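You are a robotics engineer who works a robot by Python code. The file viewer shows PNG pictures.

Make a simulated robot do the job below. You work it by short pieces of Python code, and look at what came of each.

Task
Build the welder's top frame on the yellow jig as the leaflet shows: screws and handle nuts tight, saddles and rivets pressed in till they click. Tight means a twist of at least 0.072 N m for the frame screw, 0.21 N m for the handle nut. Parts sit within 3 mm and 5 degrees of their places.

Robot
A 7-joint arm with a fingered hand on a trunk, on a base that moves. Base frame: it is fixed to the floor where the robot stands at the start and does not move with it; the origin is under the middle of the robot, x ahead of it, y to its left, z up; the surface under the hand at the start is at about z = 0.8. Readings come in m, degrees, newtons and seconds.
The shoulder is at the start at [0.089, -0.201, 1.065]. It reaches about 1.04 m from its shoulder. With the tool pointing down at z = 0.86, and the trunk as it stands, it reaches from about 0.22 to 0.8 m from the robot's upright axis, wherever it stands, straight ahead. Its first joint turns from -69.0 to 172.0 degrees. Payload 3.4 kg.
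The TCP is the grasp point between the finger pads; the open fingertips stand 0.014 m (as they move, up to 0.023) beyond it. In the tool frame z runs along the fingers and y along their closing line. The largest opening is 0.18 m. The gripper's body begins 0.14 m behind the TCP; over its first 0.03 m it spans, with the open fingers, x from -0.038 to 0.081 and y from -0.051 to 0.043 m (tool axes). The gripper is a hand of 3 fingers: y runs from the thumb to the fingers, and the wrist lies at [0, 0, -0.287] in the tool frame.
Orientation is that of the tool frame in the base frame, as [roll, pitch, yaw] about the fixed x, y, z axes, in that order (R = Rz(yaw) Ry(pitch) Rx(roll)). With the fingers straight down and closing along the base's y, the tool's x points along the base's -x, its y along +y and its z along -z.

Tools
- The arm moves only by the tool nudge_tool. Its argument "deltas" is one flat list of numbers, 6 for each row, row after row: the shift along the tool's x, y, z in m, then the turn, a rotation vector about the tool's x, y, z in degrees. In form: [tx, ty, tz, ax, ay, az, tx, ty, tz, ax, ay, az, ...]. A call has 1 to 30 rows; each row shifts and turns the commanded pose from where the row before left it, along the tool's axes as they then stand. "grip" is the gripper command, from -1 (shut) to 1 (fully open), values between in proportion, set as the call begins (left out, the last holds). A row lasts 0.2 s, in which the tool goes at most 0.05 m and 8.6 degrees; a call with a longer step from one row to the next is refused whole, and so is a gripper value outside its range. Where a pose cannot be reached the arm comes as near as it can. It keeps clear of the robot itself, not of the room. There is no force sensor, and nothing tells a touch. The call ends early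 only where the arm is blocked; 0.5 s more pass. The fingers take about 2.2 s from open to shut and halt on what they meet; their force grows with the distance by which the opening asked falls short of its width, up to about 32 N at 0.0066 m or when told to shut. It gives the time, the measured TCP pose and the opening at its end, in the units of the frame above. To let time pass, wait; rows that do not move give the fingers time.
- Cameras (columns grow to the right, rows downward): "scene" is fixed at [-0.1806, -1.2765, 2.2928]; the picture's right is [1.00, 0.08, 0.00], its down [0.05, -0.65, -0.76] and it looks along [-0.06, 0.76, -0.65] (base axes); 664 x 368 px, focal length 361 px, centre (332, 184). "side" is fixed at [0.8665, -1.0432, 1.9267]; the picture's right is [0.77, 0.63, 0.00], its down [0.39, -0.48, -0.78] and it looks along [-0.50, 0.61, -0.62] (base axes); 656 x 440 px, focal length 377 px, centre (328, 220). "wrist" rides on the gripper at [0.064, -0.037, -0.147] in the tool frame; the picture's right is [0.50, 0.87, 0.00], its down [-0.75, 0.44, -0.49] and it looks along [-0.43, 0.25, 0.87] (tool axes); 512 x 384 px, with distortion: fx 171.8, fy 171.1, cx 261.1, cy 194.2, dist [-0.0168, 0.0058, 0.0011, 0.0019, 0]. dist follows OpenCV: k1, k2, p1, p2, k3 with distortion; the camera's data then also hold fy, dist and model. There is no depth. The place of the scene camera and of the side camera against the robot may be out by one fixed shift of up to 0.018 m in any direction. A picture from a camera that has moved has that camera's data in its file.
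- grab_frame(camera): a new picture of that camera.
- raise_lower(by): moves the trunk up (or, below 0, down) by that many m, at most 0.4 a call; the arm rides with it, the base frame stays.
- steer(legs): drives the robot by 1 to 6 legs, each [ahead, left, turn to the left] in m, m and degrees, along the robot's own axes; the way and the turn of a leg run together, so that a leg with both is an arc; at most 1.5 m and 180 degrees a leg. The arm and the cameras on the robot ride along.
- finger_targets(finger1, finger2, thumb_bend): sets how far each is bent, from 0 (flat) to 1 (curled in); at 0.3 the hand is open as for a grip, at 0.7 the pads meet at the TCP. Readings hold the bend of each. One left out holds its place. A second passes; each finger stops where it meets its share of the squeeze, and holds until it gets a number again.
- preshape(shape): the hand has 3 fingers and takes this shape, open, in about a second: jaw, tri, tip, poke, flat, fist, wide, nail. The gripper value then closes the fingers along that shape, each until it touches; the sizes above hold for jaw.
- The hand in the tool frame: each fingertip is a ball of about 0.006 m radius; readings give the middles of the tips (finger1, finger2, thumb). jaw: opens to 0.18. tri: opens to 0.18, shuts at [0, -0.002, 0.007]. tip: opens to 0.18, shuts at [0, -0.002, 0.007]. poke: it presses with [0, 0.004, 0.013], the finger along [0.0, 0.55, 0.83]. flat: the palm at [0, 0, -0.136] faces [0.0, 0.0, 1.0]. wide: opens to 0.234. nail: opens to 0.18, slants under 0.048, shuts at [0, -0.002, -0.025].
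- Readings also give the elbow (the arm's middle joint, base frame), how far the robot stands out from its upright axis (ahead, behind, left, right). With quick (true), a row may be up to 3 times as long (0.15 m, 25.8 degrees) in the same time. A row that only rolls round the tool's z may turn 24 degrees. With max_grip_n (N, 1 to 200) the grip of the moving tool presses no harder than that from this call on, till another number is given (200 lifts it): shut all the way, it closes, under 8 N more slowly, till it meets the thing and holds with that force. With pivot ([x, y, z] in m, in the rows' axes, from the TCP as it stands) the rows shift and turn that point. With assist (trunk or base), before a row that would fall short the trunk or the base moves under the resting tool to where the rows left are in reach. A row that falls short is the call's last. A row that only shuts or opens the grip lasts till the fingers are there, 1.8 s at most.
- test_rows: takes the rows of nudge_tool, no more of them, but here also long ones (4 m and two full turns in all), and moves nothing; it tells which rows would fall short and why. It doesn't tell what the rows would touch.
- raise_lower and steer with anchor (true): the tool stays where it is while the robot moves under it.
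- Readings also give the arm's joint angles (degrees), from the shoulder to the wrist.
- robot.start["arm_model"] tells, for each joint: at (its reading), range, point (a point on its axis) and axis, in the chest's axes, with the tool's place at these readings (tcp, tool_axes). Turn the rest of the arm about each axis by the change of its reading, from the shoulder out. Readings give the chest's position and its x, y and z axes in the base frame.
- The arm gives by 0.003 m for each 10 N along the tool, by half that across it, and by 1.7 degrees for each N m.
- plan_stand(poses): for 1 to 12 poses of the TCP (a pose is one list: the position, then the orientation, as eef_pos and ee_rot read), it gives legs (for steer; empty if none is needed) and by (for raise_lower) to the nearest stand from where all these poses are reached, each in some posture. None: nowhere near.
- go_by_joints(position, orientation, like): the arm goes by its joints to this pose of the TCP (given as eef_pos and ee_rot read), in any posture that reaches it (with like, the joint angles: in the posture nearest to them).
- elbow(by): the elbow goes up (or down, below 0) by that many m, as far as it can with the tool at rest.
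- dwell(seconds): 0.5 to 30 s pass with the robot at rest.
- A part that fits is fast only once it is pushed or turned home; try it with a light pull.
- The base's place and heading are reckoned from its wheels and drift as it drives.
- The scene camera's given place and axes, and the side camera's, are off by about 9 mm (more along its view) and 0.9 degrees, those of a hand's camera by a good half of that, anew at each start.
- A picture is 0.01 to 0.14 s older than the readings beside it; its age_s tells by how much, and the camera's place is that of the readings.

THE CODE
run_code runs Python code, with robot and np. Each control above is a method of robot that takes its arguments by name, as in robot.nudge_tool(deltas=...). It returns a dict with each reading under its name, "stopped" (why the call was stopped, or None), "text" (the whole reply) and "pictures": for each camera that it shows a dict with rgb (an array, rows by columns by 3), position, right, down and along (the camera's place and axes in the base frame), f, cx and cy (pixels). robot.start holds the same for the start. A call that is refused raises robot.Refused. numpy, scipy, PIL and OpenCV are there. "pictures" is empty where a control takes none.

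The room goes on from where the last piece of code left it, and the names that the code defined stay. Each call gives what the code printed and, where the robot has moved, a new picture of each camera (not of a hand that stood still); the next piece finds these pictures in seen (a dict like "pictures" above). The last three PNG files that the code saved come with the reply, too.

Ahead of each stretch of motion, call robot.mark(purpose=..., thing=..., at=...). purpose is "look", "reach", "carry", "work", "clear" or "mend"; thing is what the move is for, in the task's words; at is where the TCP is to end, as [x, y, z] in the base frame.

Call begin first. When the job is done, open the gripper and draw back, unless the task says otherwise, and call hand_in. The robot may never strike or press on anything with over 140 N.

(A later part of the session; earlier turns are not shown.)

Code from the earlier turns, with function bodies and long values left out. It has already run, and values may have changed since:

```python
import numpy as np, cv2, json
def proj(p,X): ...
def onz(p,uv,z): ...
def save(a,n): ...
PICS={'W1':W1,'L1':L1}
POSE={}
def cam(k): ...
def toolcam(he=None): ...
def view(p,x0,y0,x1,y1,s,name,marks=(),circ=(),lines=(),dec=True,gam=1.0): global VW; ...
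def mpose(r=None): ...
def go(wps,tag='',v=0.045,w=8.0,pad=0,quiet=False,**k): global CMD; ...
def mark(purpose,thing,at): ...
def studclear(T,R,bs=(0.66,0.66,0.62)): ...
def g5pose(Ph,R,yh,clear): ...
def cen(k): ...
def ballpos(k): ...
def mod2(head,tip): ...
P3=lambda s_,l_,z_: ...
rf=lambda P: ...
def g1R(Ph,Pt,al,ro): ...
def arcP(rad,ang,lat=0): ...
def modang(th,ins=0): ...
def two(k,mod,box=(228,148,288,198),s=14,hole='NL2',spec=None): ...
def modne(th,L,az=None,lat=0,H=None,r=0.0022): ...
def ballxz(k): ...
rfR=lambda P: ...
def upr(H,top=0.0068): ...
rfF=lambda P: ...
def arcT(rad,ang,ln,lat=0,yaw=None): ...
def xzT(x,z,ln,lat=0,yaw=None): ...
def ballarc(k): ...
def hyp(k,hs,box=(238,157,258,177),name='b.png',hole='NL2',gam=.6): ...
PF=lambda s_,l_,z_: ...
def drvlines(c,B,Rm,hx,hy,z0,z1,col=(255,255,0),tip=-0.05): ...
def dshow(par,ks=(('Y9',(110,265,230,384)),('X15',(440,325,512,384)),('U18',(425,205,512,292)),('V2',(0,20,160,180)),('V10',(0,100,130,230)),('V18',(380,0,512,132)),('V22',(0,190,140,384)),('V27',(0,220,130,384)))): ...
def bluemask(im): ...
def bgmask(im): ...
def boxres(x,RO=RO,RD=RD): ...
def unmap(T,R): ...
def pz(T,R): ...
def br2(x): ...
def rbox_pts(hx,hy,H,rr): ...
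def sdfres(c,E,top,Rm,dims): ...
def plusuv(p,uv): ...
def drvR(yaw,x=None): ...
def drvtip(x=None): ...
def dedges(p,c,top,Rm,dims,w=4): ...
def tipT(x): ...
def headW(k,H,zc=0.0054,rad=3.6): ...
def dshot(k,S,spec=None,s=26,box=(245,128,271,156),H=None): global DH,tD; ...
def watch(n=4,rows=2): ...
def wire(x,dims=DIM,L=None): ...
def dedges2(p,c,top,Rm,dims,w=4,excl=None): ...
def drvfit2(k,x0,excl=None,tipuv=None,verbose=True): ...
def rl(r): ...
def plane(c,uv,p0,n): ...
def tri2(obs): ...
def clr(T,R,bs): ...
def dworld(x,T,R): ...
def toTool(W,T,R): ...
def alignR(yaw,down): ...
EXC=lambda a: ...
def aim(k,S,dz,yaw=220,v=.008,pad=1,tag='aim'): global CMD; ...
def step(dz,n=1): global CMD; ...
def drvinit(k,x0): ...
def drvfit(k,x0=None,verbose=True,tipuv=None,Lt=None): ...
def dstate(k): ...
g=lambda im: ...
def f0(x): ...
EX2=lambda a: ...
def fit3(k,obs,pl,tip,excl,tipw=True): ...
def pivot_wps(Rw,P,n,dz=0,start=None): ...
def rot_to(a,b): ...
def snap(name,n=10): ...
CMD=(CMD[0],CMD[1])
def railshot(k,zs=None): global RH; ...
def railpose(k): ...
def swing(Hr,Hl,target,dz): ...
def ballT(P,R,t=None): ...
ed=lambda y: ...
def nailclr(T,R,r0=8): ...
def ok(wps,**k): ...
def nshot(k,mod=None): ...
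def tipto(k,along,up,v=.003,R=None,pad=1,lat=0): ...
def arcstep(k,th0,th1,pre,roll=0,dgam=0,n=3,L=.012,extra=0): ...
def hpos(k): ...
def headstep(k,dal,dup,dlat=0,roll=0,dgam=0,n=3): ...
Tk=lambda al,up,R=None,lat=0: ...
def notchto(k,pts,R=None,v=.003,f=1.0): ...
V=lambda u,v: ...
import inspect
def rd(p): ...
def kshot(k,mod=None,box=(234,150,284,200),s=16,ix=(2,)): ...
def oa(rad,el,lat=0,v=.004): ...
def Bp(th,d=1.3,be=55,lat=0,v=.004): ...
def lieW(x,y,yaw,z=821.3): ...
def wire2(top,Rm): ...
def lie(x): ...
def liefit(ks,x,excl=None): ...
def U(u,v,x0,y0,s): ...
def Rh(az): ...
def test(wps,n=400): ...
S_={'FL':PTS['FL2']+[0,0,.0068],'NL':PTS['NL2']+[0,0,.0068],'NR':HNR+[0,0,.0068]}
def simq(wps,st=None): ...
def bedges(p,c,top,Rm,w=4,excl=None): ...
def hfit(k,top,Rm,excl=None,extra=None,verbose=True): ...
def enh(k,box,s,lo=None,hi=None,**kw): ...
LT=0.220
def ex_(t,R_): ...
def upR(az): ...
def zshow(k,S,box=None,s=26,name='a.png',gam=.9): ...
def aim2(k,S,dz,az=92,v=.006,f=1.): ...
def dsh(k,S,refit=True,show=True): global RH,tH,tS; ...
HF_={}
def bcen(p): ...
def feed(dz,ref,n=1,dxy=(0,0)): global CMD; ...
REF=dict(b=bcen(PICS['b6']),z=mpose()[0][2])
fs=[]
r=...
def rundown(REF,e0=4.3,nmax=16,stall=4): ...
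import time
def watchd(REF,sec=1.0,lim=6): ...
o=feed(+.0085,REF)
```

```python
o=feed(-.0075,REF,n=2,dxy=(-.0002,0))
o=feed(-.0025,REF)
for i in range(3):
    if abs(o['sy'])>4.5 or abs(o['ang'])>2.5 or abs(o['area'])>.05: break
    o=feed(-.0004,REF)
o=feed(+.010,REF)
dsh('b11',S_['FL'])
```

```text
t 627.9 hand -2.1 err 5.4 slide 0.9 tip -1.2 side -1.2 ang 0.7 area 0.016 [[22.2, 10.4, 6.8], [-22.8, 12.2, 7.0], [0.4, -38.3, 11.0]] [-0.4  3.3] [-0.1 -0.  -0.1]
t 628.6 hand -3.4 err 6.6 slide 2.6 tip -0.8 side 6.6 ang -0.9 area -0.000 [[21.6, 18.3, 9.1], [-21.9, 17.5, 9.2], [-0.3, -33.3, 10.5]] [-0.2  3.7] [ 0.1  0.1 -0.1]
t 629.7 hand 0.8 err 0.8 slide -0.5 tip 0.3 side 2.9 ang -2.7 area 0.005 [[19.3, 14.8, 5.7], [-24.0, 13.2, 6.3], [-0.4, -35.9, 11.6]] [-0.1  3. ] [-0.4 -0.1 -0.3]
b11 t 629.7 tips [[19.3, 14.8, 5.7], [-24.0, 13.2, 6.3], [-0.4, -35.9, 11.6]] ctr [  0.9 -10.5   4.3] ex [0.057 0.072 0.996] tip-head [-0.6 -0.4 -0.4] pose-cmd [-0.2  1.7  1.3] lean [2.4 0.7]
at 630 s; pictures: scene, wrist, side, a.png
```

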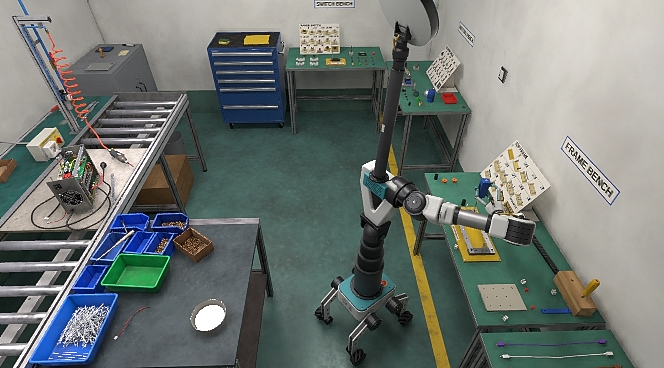

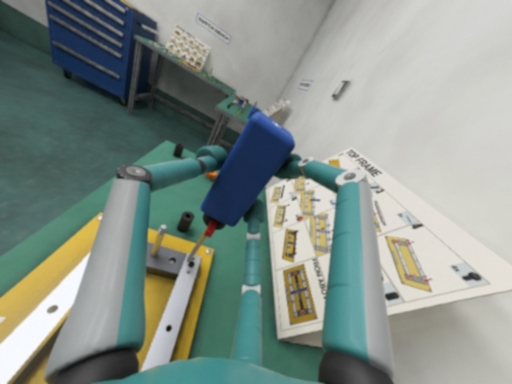

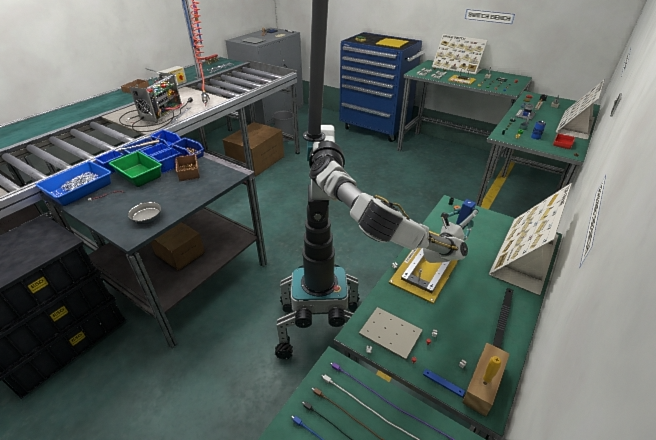

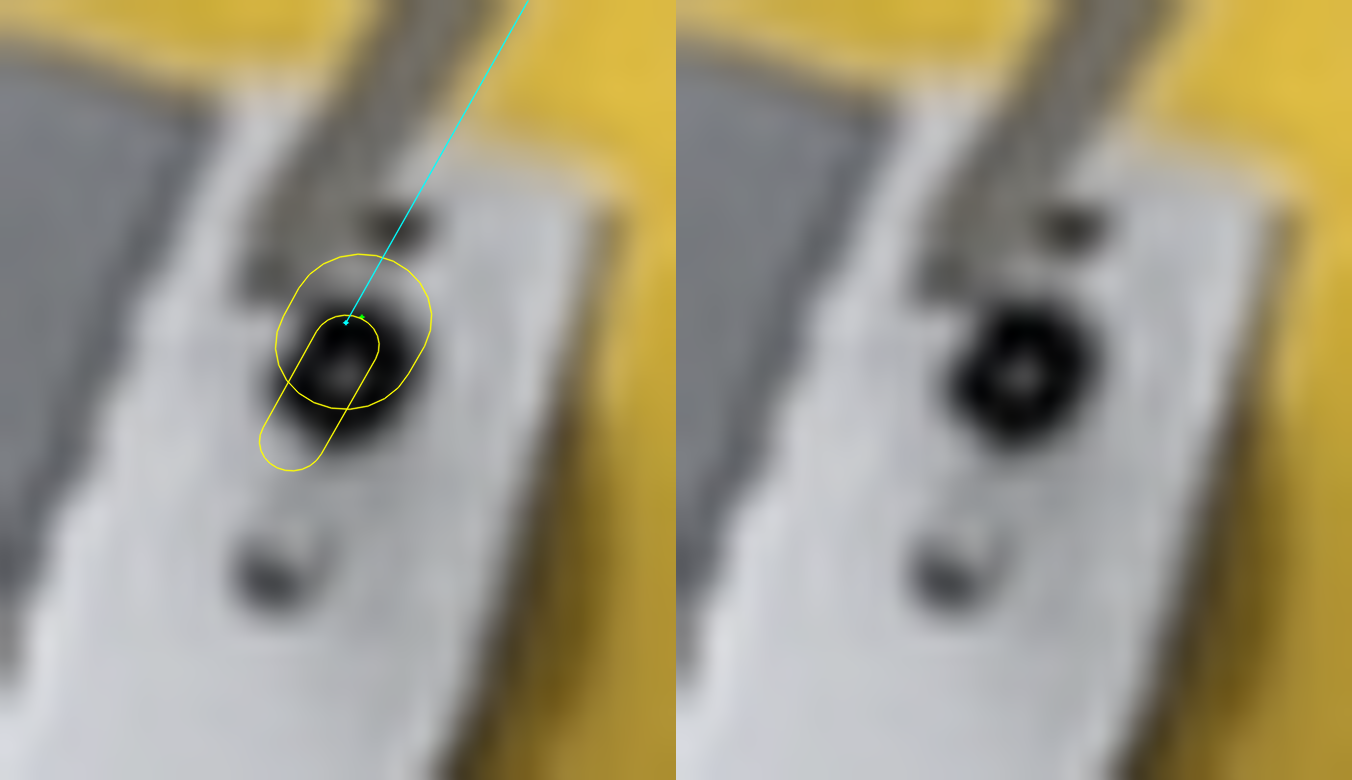

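```python
tipuv=U(256,292,178,250,26); tH,RH,E=hfit('b11',*HF_['b11'],extra=ex_); tS=tH-RH[:,2]*LT; print(proj(toolcam(),tS),tipuv)
c=toolcam()
view(PICS['b11'],170,95,320,290,5,'a.png',marks=[(e,(255,0,0)) for e in E],lines=[(proj(c,P),(255,255,0)) for P in wire2(tH,RH)])
Ru=upR(97); TN=S_['NL']-Ru@tS; print(TN*1e3,np.round(Ru,2))
simq([(CMD[0]+[0,0,.065],upR(93)),(TN+[0,0,.065],Ru),(TN,Ru)])
T,R=mpose()
for lat,nm in ((0,'f2'),):
    for Tq in (TN,TN+[.05,0,.0]): print(np.round(np.array(studclear(Tq,Ru,(.6,.6,.6))[1])))
```

```text
b11 n 120 [0.26 0.94] ctr [  0.9 -10.9   4.1] axis [ 0.996  0.048 -0.068] ex [0.067 0.036 0.997] tip [-164.5  -18.9   15.4] tips in body [[3.8, -24.7, -34.6], [1.4, -25.2, -77.8], [6.5, 25.1, -57.0]]
[187.34717403 260.71494671] [187.36538462 260.75      ]
[ 433.86110683  210.37745484 1002.93800186] [[-0.06  0.99 -0.12]
 [ 0.06  0.12  0.99]
 [ 1.    0.05 -0.07]]
[ 539  220 1066] [ -34  112   13  106 -130  -37  -50] e 0.0000 elbow [ 0.44 -0.33  1.3 ] min z 1.28 wrist [ 0.55 -0.07  1.09]
[ 434  210 1068] [ -21  107    3  121 -130  -30  -56] e 0.0000 elbow [ 0.42 -0.37  1.29] min z 1.29 wrist [ 0.47 -0.07  1.09]
[ 434  210 1003] [ -44  106   16  117 -128  -34  -66] e 0.0000 elbow [ 0.44 -0.35  1.25] min z 1.25 wrist [ 0.47 -0.07  1.02]
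[141.  82. 131.]
[140.  89. 113.]
at 630 s; pictures: a.png
```

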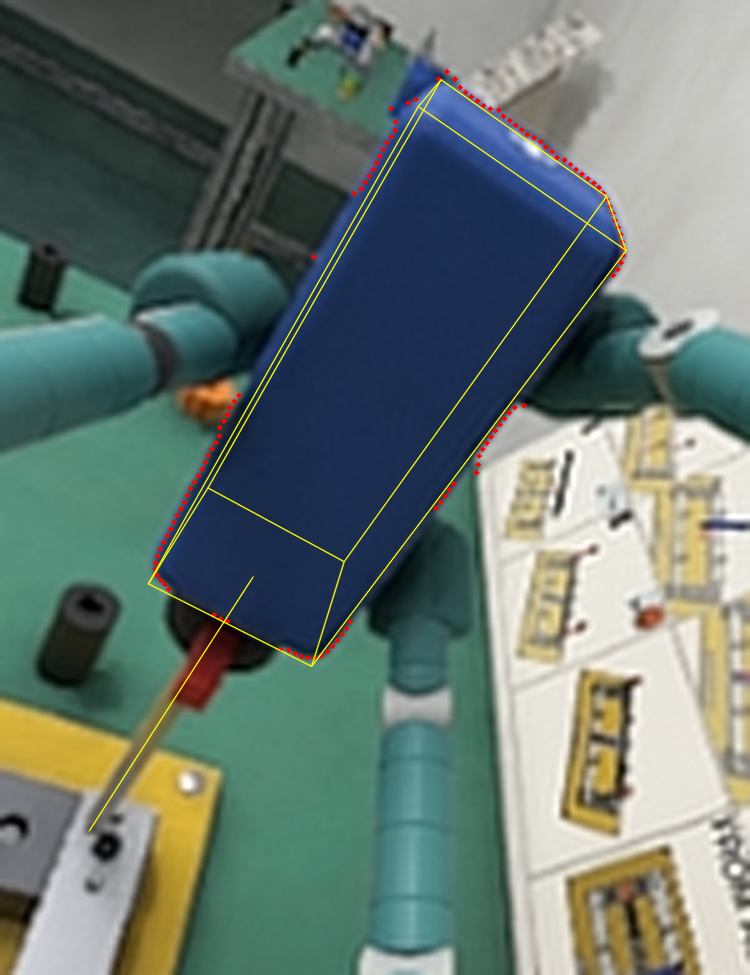

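```python
mark('carry','cordless driver',TN+[0,0,.012])
off=POSE['b11'][0]-CMD[0]
tw=lambda P,az:(np.array(P)-upR(az)@tS-off,upR(az))
wp=[(*tw([.520,.217,.851],92),.012),(*tw([.495,.192,.858],94),.02),(*tw([.460,.187,.858],95),.02),(*tw([.430,.203,.854],97),.02),(*tw(S_['NL']+[0,0,.012],97),.01)]
assert ok(wp); go(wp,'b12',pad=1); dsh('b12',S_['NL'])
```

```text
t 632.3 pos [ 433.1  211.2 1014.7] w 0.0392 q [ -37  103   13  119 -132  -30  -62] err [-1.   2.6  1.1] [-0.11 -0.22 -0.28]
b12 t 632.3 tips [[20.5, 12.0, 6.7], [-22.2, 11.3, 7.4], [-0.3, -38.7, 11.2]] ctr [  1.6 -13.5   4.2] ex [0.071 0.04  0.997] tip-head [ 0.9 -0.2 11. ] pose-cmd [0.  1.9 0.4] lean [-2.1 -0.2]
at 632 s; pictures: scene, wrist, side, a.png
```

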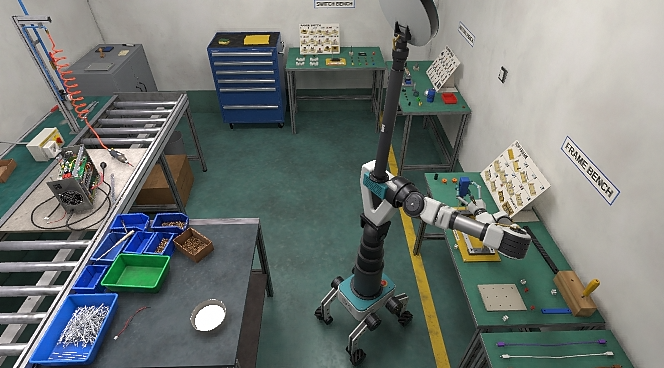

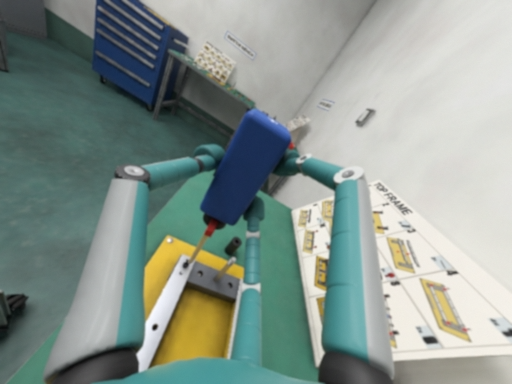

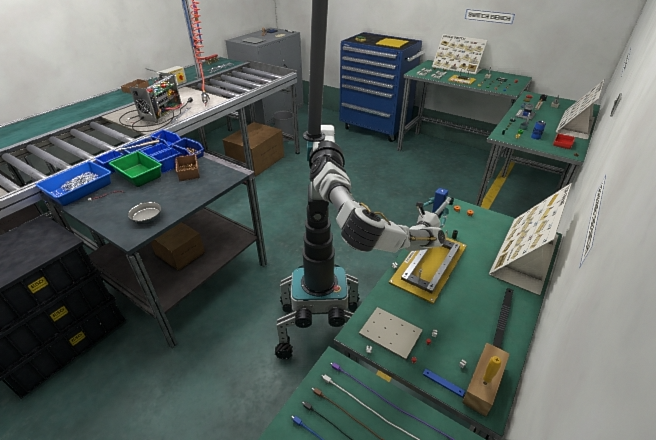

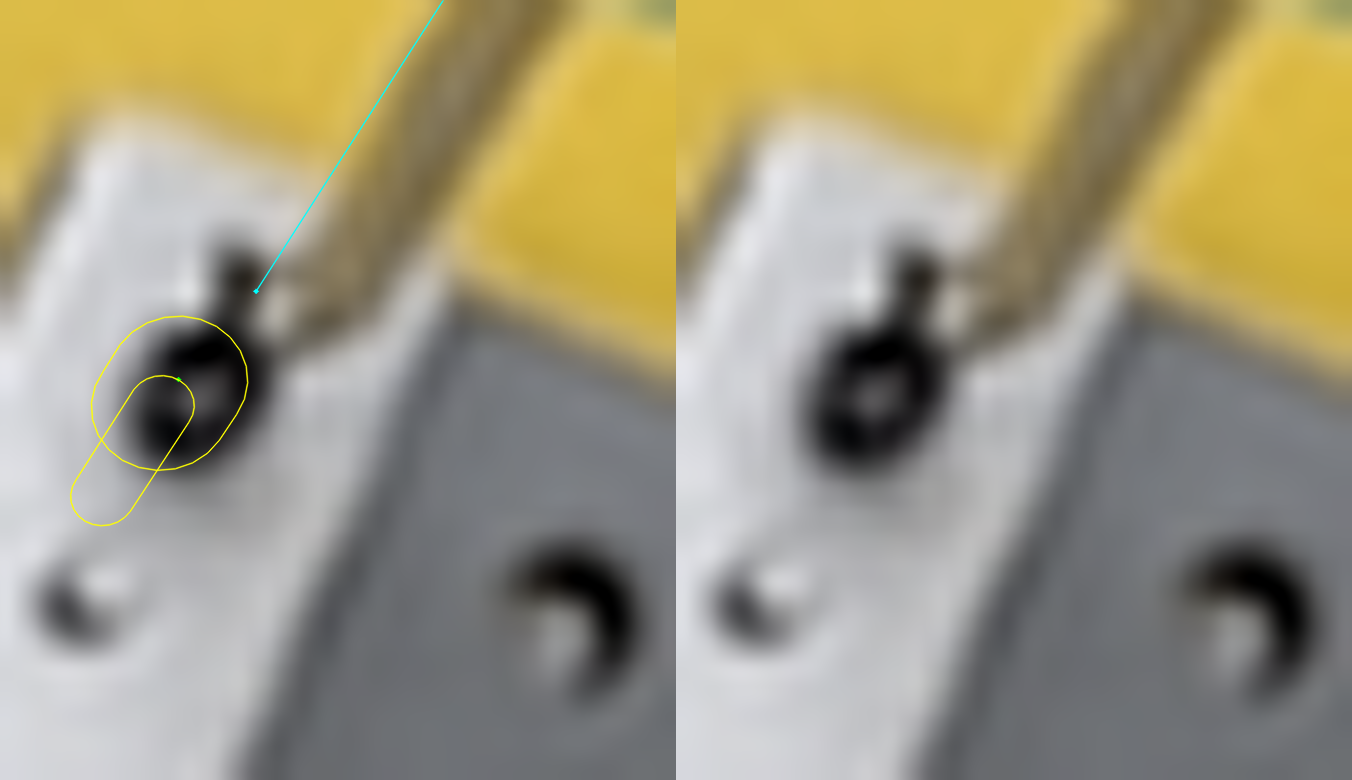

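```python
tipuv=U(316,325,178,250,26); tH,RH,E=hfit('b12',*HF_['b12'],extra=ex_); tS=tH-RH[:,2]*LT
S_['NL']=onz(cam('b12'),U(207,383,178,250,26),.837); print(S_['NL']*1e3)
mark('work','frame screw',S_['NL']-upR(97)@tS)
aim2('b12',S_['NL']+[0.0002,0.0004,0],.0018,az=97,v=.005); dsh('b13',S_['NL'])
```

```text
b12 n 122 [0.28 0.97] ctr [  1.8 -13.3   4.2] axis [ 0.998  0.011 -0.061] ex [0.06  0.053 0.997] tip [-163.9  -15.1   14.3] tips in body [[5.0, -24.9, -35.2], [3.0, -24.8, -77.9], [5.5, 25.7, -56.8]]
[424.00875074 213.74520637 837.        ]
t 633.2 pos [ 439.4  212.4 1003.7] w 0.0392 q [ -43  104   17  117 -130  -33  -62] err [1.4 2.8 0.7] [-0.04 -0.06 -0.37]
b13 t 633.2 tips [[20.5, 12.0, 6.7], [-22.2, 11.3, 7.4], [0.4, -36.8, 11.0]] ctr [  1.7 -13.3   4.3] ex [0.06  0.053 0.997] tip-head [0.5 0.8 2.5] pose-cmd [0.8 2.  1. ] lean [ 0.1 -0.1]
at 633 s; pictures: scene, wrist, side, a.png
```

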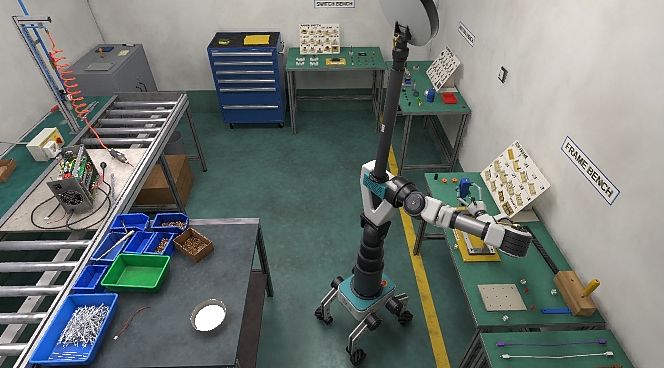

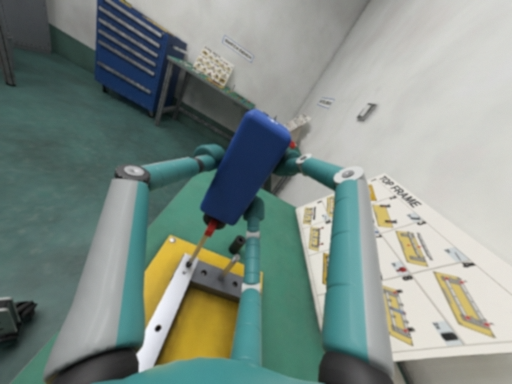

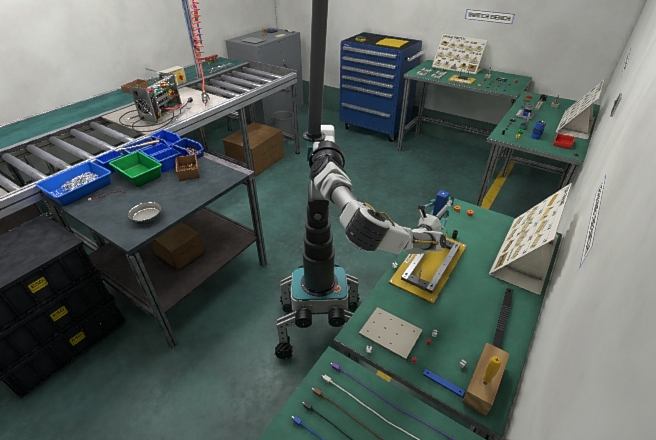

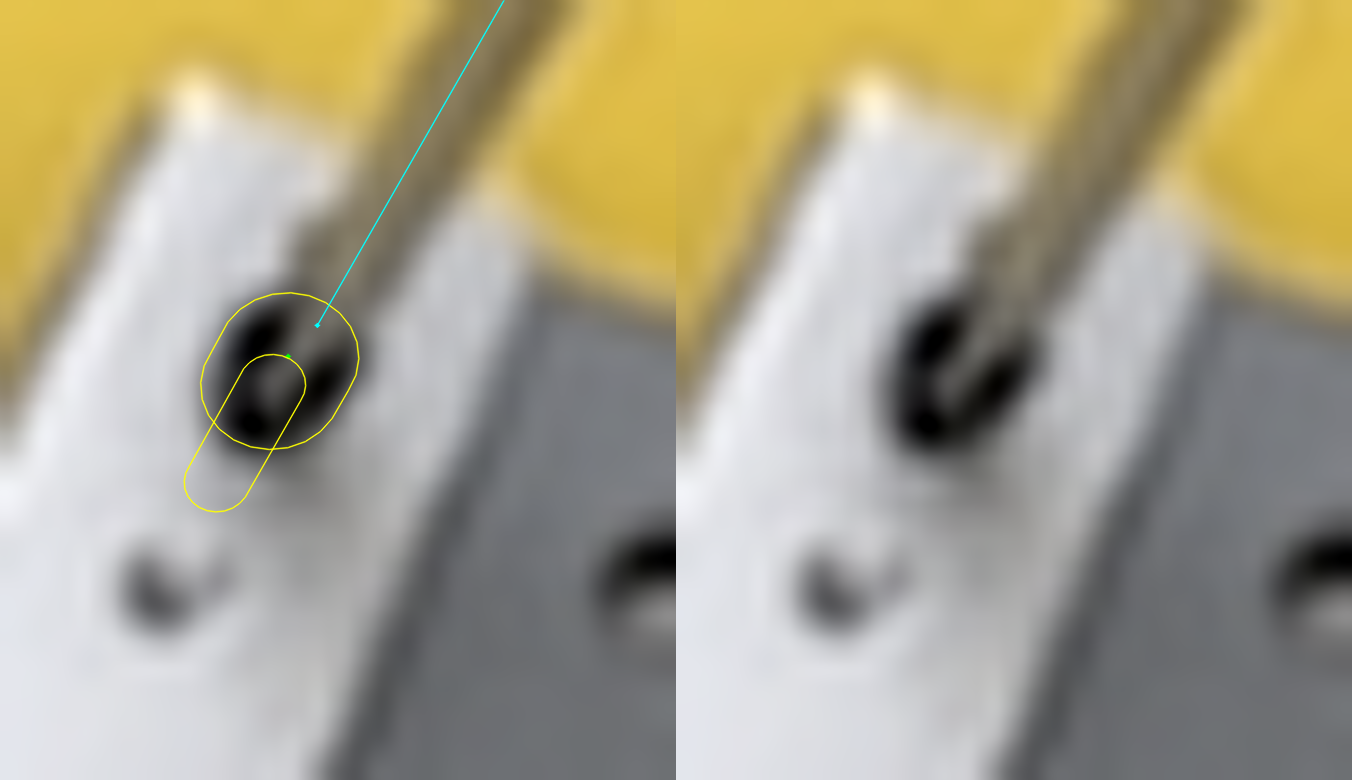

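```python
def rundown(REF,e0=4.7,nmax=24):
    kicks=0; H=[]
    for i in range(nmax):
        e=(mpose()[0]-CMD[0])[2]*1e3
        o=feed(-np.clip(e0-e+.35,0,1.6)*1e-3,REF); H.append((o['t'],o['dz']+o['sx']))
        if abs(o['sy'])>2.2: kicks+=1
        elif kicks: kicks+=.5
        if abs(o['sy'])>4.8 or kicks>=2 or abs(o['ang'])>3 or abs(o['area'])>.05 or o['sx']>5: print('kick/stop'); break
        h=np.array(H)
        if len(h)>=9 and np.polyfit(h[-8:,0],h[-8:,1],1)[0]>-.05: print('no progress'); break
    e=(mpose()[0]-CMD[0])[2]*1e3
    feed((e+6)*1e-3,REF)
REF=dict(b=bcen(PICS['b13']),z=mpose()[0][2])
o=feed(-.0035,REF,n=2,dxy=(-.0002,-.0012)); o=feed(-.0025,REF)
rundown(REF)
dsh('b14',S_['NL'])
```

```text
t 634.4 hand -0.3 err 3.9 slide 0.3 tip 0.0 side -0.1 ang 0.2 area -0.002 [[20.5, 12.0, 6.7], [-22.2, 11.3, 7.4], [0.6, -37.6, 10.9]] [0.2 2.4] [ 0.   0.  -0.4]
t 635.0 hand -3.3 err 3.4 slide 1.2 tip -2.1 side -0.4 ang 0.5 area 0.007 [[20.3, 11.8, 6.8], [-20.5, 12.0, 6.3], [0.6, -37.6, 10.9]] [0.8 2.5] [ 0.1  0.1 -0.3]
t 635.4 hand -5.1 err 3.2 slide 1.6 tip -3.5 side -0.6 ang 0.8 area 0.010 [[21.1, 12.6, 7.4], [-20.5, 12.0, 6.3], [0.6, -37.6, 10.9]] [0.1 2.6] [ 0.3  0.2 -0.1]
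t 636.2 hand -4.8 err 5.1 slide 1.9 tip -2.9 side -0.6 ang 0.8 area 0.012 [[21.1, 12.6, 7.4], [-20.7, 11.4, 5.6], [0.6, -37.6, 10.9]] [-2.   2.9] [ 0.4  0.3 -0.4]
t 636.7 hand -5.0 err 4.9 slide 1.9 tip -3.1 side -0.6 ang 0.6 area 0.011 [[21.1, 12.6, 7.4], [-20.5, 11.5, 5.9], [0.6, -37.6, 10.9]] [-2.   2.9] [ 0.3  0.1 -0.2]
t 637.2 hand -5.2 err 4.9 slide 1.8 tip -3.4 side -0.6 ang 0.5 area 0.010 [[21.1, 12.6, 7.4], [-20.5, 11.5, 5.9], [0.6, -37.6, 10.9]] [-1.9  2.9] [ 0.3  0.1 -0.2]
t 638.1 hand -6.5 err 3.8 slide 1.9 tip -4.6 side -0.6 ang 0.6 area 0.010 [[21.1, 12.6, 7.4], [-20.6, 10.4, 7.2], [0.6, -37.6, 10.9]] [0.2 2.3] [ 0.2  0.  -0.1]
t 638.7 hand -7.5 err 4.0 slide 2.1 tip -5.4 side -0.6 ang 0.7 area 0.012 [[21.1, 12.6, 7.4], [-20.2, 11.5, 5.6], [0.6, -37.6, 10.9]] [-0.3  3.1] [ 0.2  0.  -0.3]
t 639.4 hand -7.6 err 4.9 slide 2.3 tip -5.3 side -0.7 ang 0.8 area 0.013 [[21.1, 12.6, 7.4], [-20.2, 11.5, 5.6], [0.6, -37.6, 10.9]] [-0.9  1.5] [ 0.3  0.1 -0.1]
t 639.9 hand -7.9 err 4.8 slide 2.2 tip -5.7 side -0.7 ang 0.7 area 0.014 [[21.1, 12.6, 7.4], [-20.2, 11.5, 5.6], [0.6, -37.6, 10.9]] [-0.8  1.6] [ 0.3  0.1 -0.1]
t 640.4 hand -8.2 err 4.8 slide 2.1 tip -6.1 side -0.7 ang 0.7 area 0.012 [[21.1, 12.6, 7.4], [-20.2, 11.5, 5.6], [0.6, -37.6, 10.9]] [-0.3  2.4] [ 0.3  0.1 -0.1]
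t 641.2 hand -8.3 err 4.9 slide 2.0 tip -6.3 side -0.7 ang 0.7 area 0.012 [[21.1, 12.6, 7.4], [-20.2, 11.5, 5.6], [0.6, -37.6, 10.9]] [-2.  3.] [ 0.2  0.1 -0.1]
t 641.7 hand -8.6 err 4.7 slide 2.0 tip -6.6 side -0.7 ang 0.7 area 0.012 [[21.1, 12.6, 7.4], [-20.2, 11.5, 5.6], [0.6, -37.6, 10.9]] [-2.1  2.8] [ 0.2  0.1 -0.1]
t 642.4 hand -9.7 err 4.0 slide 2.0 tip -7.7 side -0.6 ang 0.7 area 0.012 [[21.1, 12.6, 7.4], [-20.2, 11.5, 5.6], [0.6, -37.6, 10.9]] [-0.2  3.3] [ 0.2  0.1 -0.1]
t 643.1 hand -10.0 err 4.7 slide 2.3 tip -7.7 side 0.2 ang 0.4 area 0.009 [[21.1, 12.6, 7.4], [-20.6, 11.5, 7.0], [0.6, -37.6, 10.9]] [-0.1  2.8] [ 0.3  0.1 -0.2]
t 644.0 hand -9.8 err 5.3 slide 3.3 tip -6.5 side 7.8 ang -2.1 area 0.004 [[21.7, 17.4, 7.4], [-22.0, 17.1, 7.1], [-0.4, -33.2, 9.9]] [0.1 2.6] [0.3 0.1 0. ]
kick/stop
t 645.1 hand -3.6 err 0.2 slide 2.7 tip -0.9 side 4.9 ang -0.8 area 0.002 [[23.0, 14.9, 6.0], [-20.9, 15.0, 6.1], [-0.2, -35.2, 10.9]] [1.6 2.2] [-0.2 -0.2 -0.2]
b14 t 645.1 tips [[23.0, 14.9, 6.0], [-20.9, 15.0, 6.1], [-0.2, -35.2, 10.9]] ctr [  3.8 -10.5  -0.7] ex [ 0.089 -0.015  0.996] tip-head [ 1.1 -1.6 -1.8] pose-cmd [ 1.4  1.5 -0.1] lean [-0.  -1.5]
at 645 s; pictures: scene, wrist, side, a.png
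```

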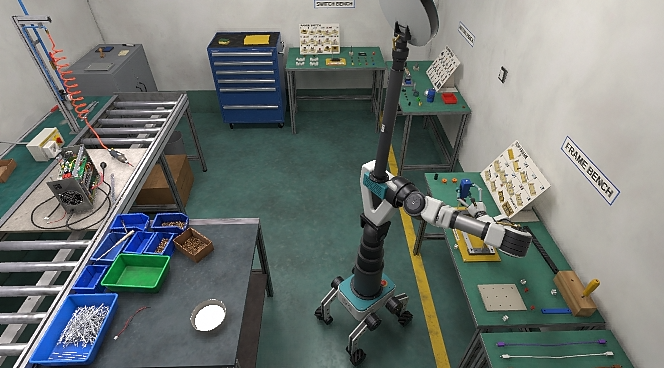

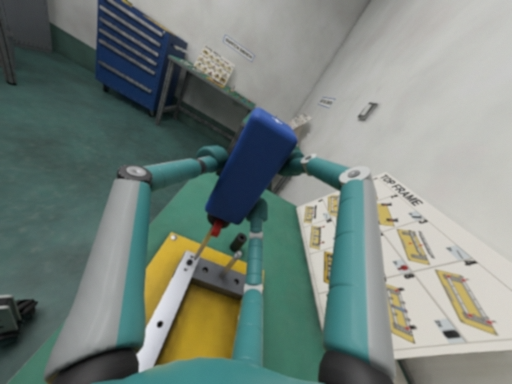

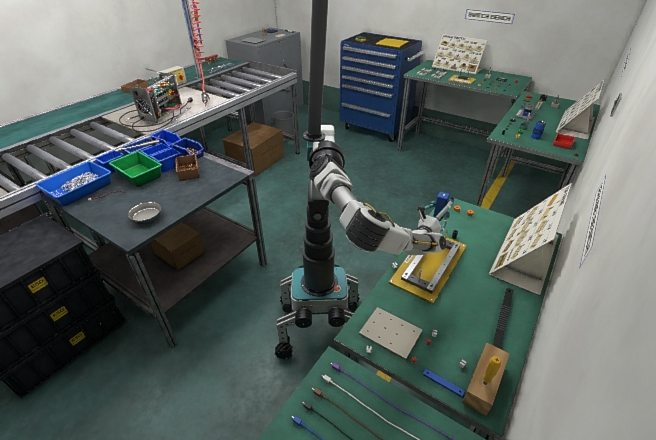

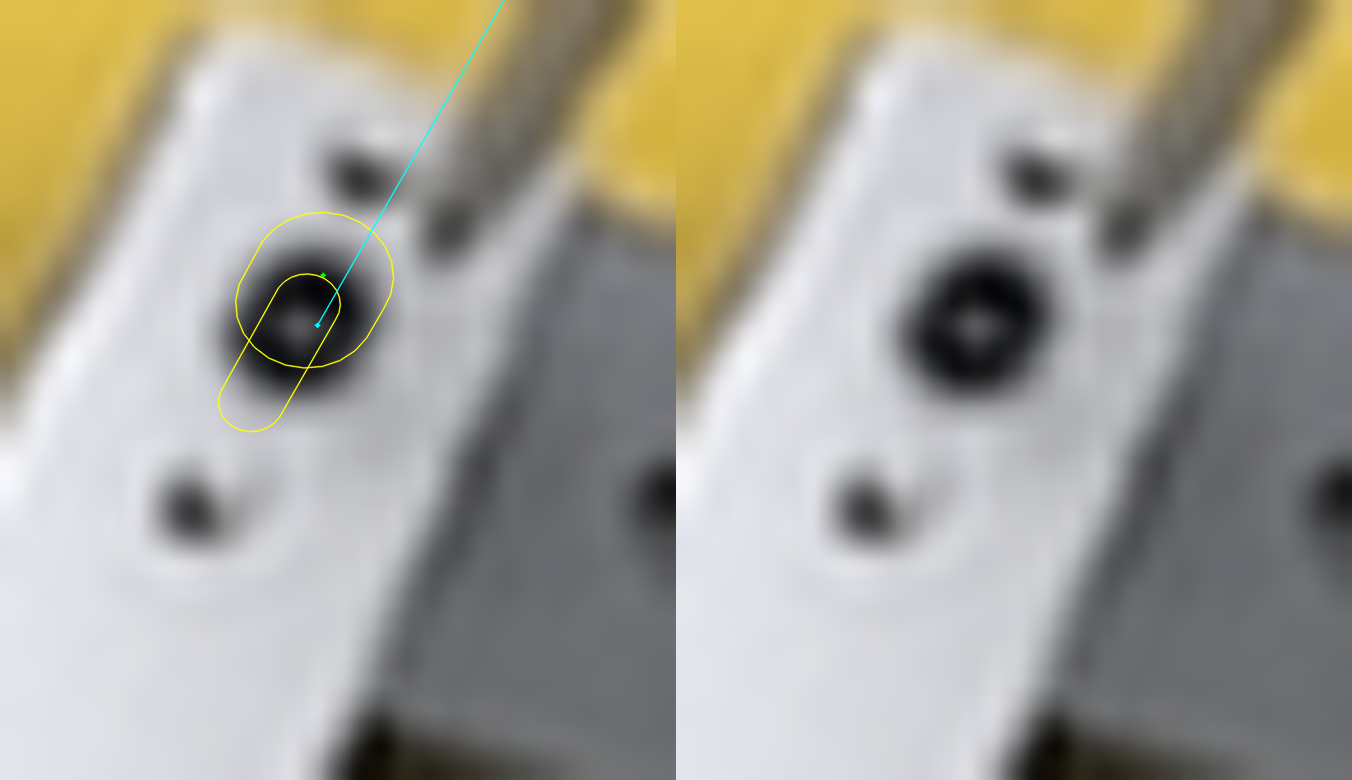

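```python
tipuv=U(443,243,178,250,26); tH,RH,E=hfit('b14',tH,RH,extra=ex_); tH,RH,E=hfit('b14',tH,RH,extra=ex_); tS=tH-RH[:,2]*LT; c=toolcam()
view(PICS['b14'],170,95,320,290,5,'b.png',marks=[(e,(255,0,0)) for e in E],lines=[(proj(c,P),(255,255,0)) for P in wire2(tH,RH)])
off=POSE['b14'][0]-CMD[0]
wp=[(*tw([.425,.205,.852],96),.012),(*tw([.438,.08,.866],88),.04),(*tw([.449,-.045,.858],80),.04),(*tw(S_['NR']+[0,0,.012],80),.012)]
simq(wp); print(ok(wp))
for w_ in wp: print(np.round(np.array(studclear(w_[0],w_[1],(.6,.6,.6))[0])))
```

```text
b14 n 116 [0.22 1.1 ] ctr [  3.6 -10.4  -0.3] axis [ 0.993  0.001 -0.121] ex [ 0.121 -0.015  0.993] tip [-161.1  -10.5   19.7] tips in body [[8.3, -25.4, -35.5], [3.0, -25.4, -79.1], [11.1, 24.7, -59.2]]
b14 n 122 [0.27 1.09] ctr [  3.8 -10.2   1. ] axis [ 0.994  0.001 -0.114] ex [ 0.114 -0.011  0.993] tip [-161.1  -10.4   19.9] tips in body [[6.9, -25.2, -35.5], [2.0, -25.3, -79.1], [9.6, 24.9, -59.2]]
[ 434  203 1014] [ -31  106    7  120 -130  -30  -59] e 0.0000 elbow [ 0.43 -0.36  1.27] min z 1.27 wrist [ 0.46 -0.08  1.05]
[ 447   77 1028] [  -1  120  -43  124 -118  -53  -71] e 0.0000 elbow [ 0.37 -0.38  1.37] min z 1.29 wrist [ 0.44 -0.21  1.06]
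[ 457  -50 1020] [   4  126  -68  120 -119  -71  -75] e 0.0000 elbow [ 0.34 -0.38  1.4 ] min z 1.38 wrist [ 0.41 -0.33  1.05]
[ 459  -63 1011] [   3  125  -69  118 -120  -73  -74] e 0.0000 elbow [ 0.35 -0.38  1.39] min z 1.39 wrist [ 0.41 -0.34  1.04]
True
[216. 164. 203.]
[191. 107. 183.]
[158. 100. 150.]
[148.  96. 140.]
at 645 s; pictures: scene, wrist, side, b.png
```

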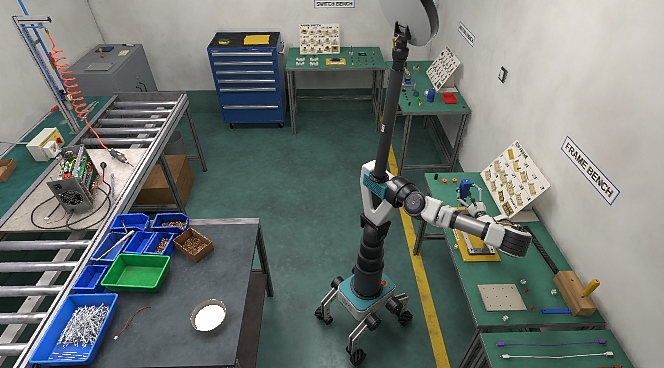

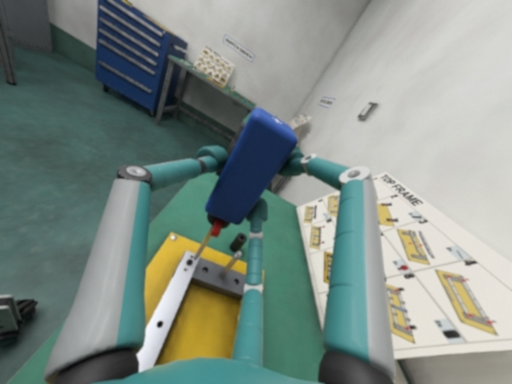

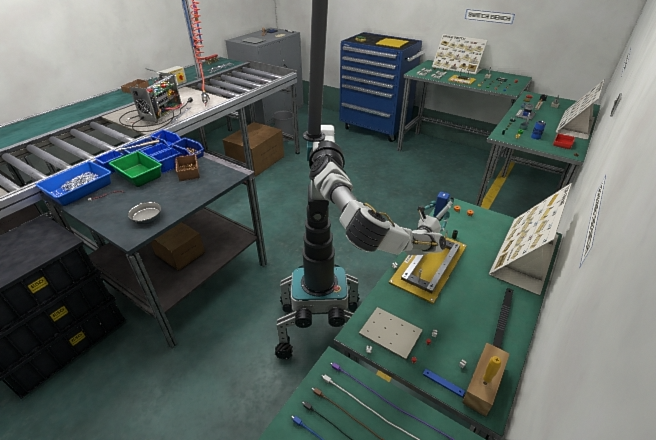

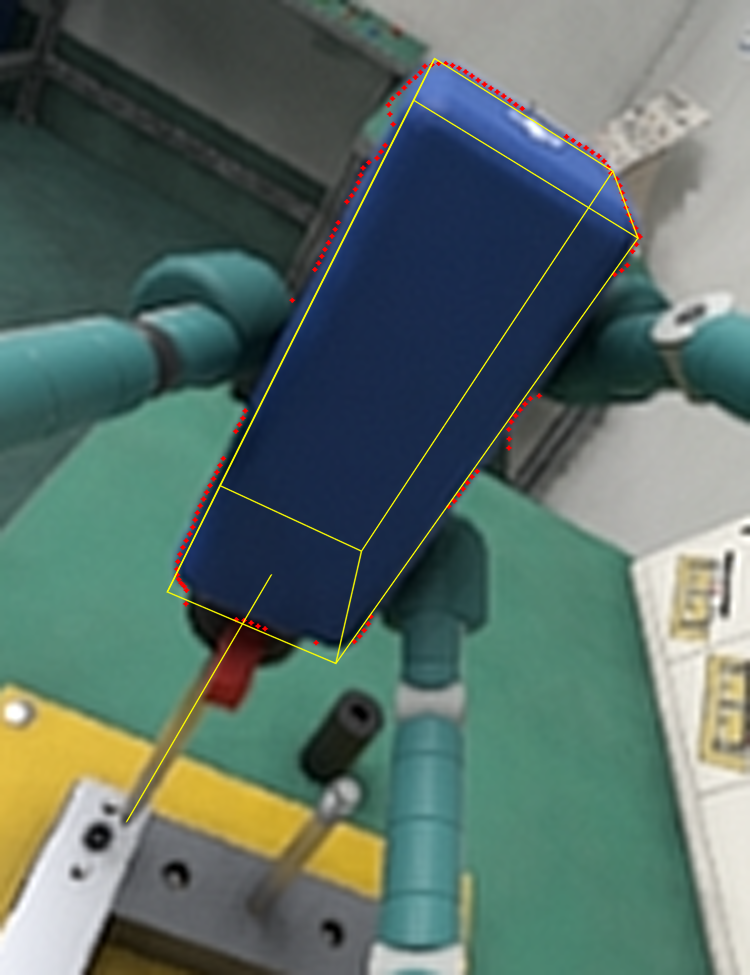

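```python
mark('carry','cordless driver',wp[-1][0])
go(wp,'b15',pad=1)
src=inspect.getsource(bedges).replace('ci[2]>60','ci[2]>42').replace("if co[2]>co[1]*1.15 or co.max()<55: continue","if co[2]>co[1]*1.15 or co.max()<55 or (co[0]<co[1]*.62 and co[2]>co[1]*.9): continue"); exec(src)
dsh('b15',S_['NR'])
t0,R0,E=hfit('b15',tH,RH); c=toolcam()
view(PICS['b15'],170,95,320,290,5,'b.png',marks=[(e,(255,0,0)) for e in E],lines=[(proj(c,P),(255,255,0)) for P in wire2(t0,R0)],gam=.7)
```

```text
t 648.1 pos [ 458.3  -61.7 1011.9] w 0.0399 q [   9  125  -72  119 -123  -69  -73] err [-1.1  1.1  0.4] [-0.25  0.02 -0.08]
b15 t 648.1 tips [[22.2, 12.5, 5.9], [-22.2, 11.7, 6.7], [0.4, -37.8, 11.3]] ctr [  3.2 -13.1   4.4] ex [ 0.085 -0.062  0.994] tip-head [-2.2 -0.5 12.3] pose-cmd [-0.6  1.8  0.2] lean [1.2 1.8]
b15 n 131 [0.17 0.78] ctr [  3.2 -13.2   4.6] axis [ 0.997  0.023 -0.078] ex [ 0.079 -0.067  0.995] tip [-162.2  -17.    17.5] tips in body [[1.1, -25.4, -34.6], [-1.6, -25.4, -78.9], [8.1, 24.0, -57.9]]
at 648 s; pictures: scene, wrist, side, a.png, b.png
```

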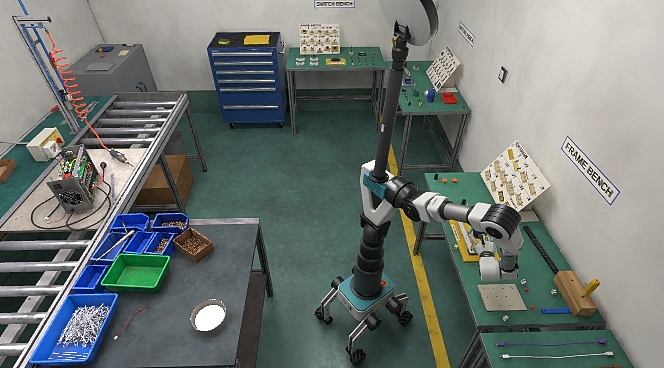

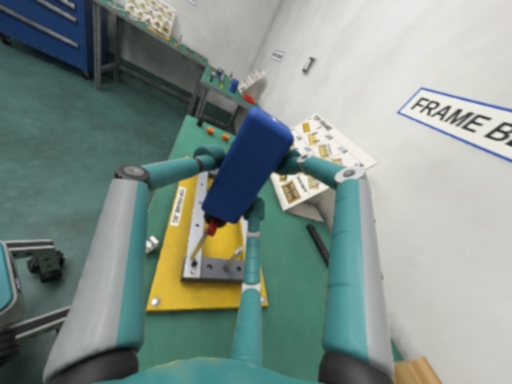

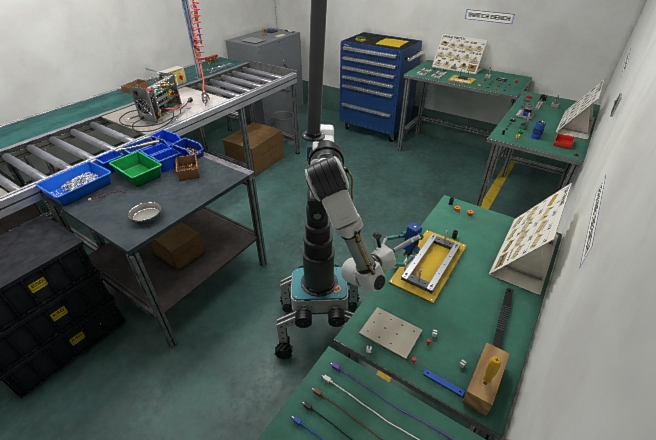

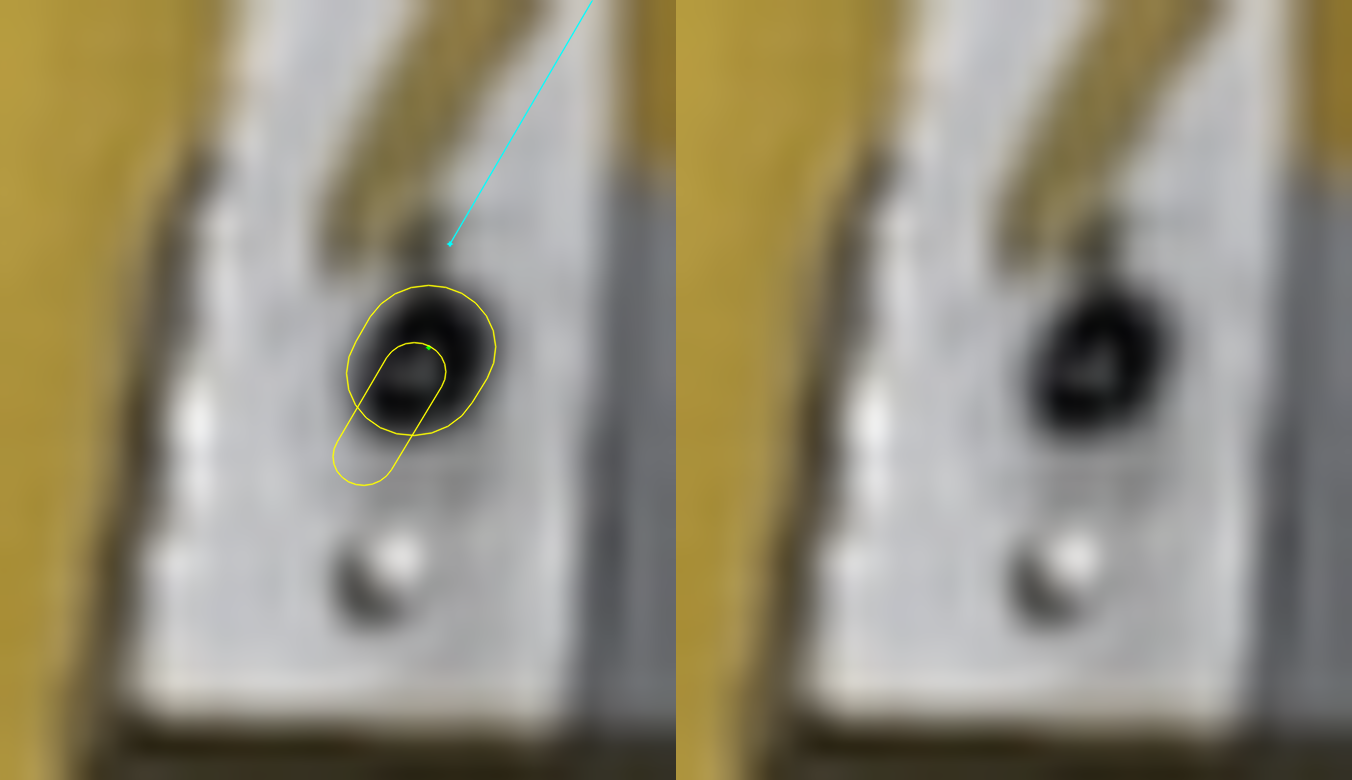

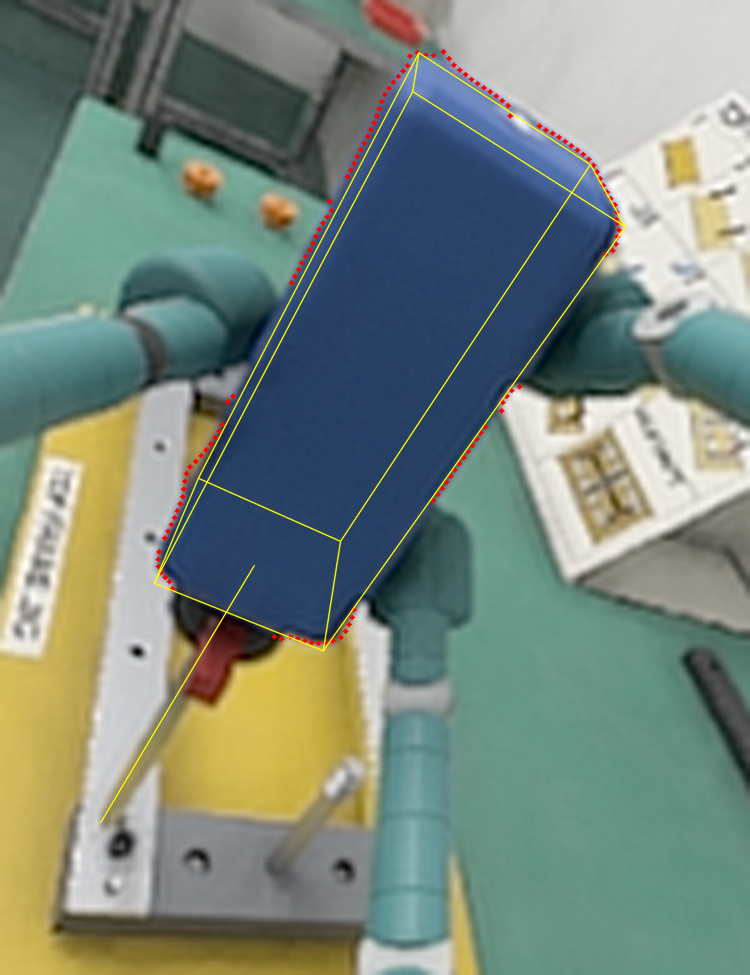

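```python
tipuv=U(343,263,178,250,26); tH,RH,E=hfit('b15',t0,R0,extra=ex_); tS=tH-RH[:,2]*LT
S_['NR']=onz(cam('b15'),U(431,346,178,250,26),.837); print(S_['NR']*1e3)
mark('work','frame screw',S_['NR']-upR(80)@tS)
aim2('b15',S_['NR']+[0,-0.0002,0],.0016,az=80,v=.005); dsh('b16',S_['NR'])
```

```text
b15 n 132 [0.21 0.77] ctr [  3.3 -13.1   4.5] axis [ 0.997  0.018 -0.075] ex [ 0.076 -0.066  0.995] tip [-162.2  -16.1   17.1] tips in body [[1.1, -25.4, -34.7], [-1.4, -25.2, -79.1], [8.1, 24.1, -57.8]]
[451.21313865 -58.04702971 837.        ]
t 649.2 pos [ 461.9  -63.7 1002.6] w 0.0399 q [  10  121  -74  117 -123  -71  -75] err [-2.1  3.3  0.9] [-0.11 -0.08 -0.35]
b16 t 649.2 tips [[22.2, 12.5, 5.9], [-22.2, 11.7, 6.7], [0.4, -37.8, 11.3]] ctr [  3.1 -13.1   4.5] ex [ 0.076 -0.058  0.995] tip-head [0.3 0.5 1.8] pose-cmd [-0.8  2.2  0.5] lean [-0.1 -0.1]
at 649 s; pictures: scene, wrist, side, a.png
```

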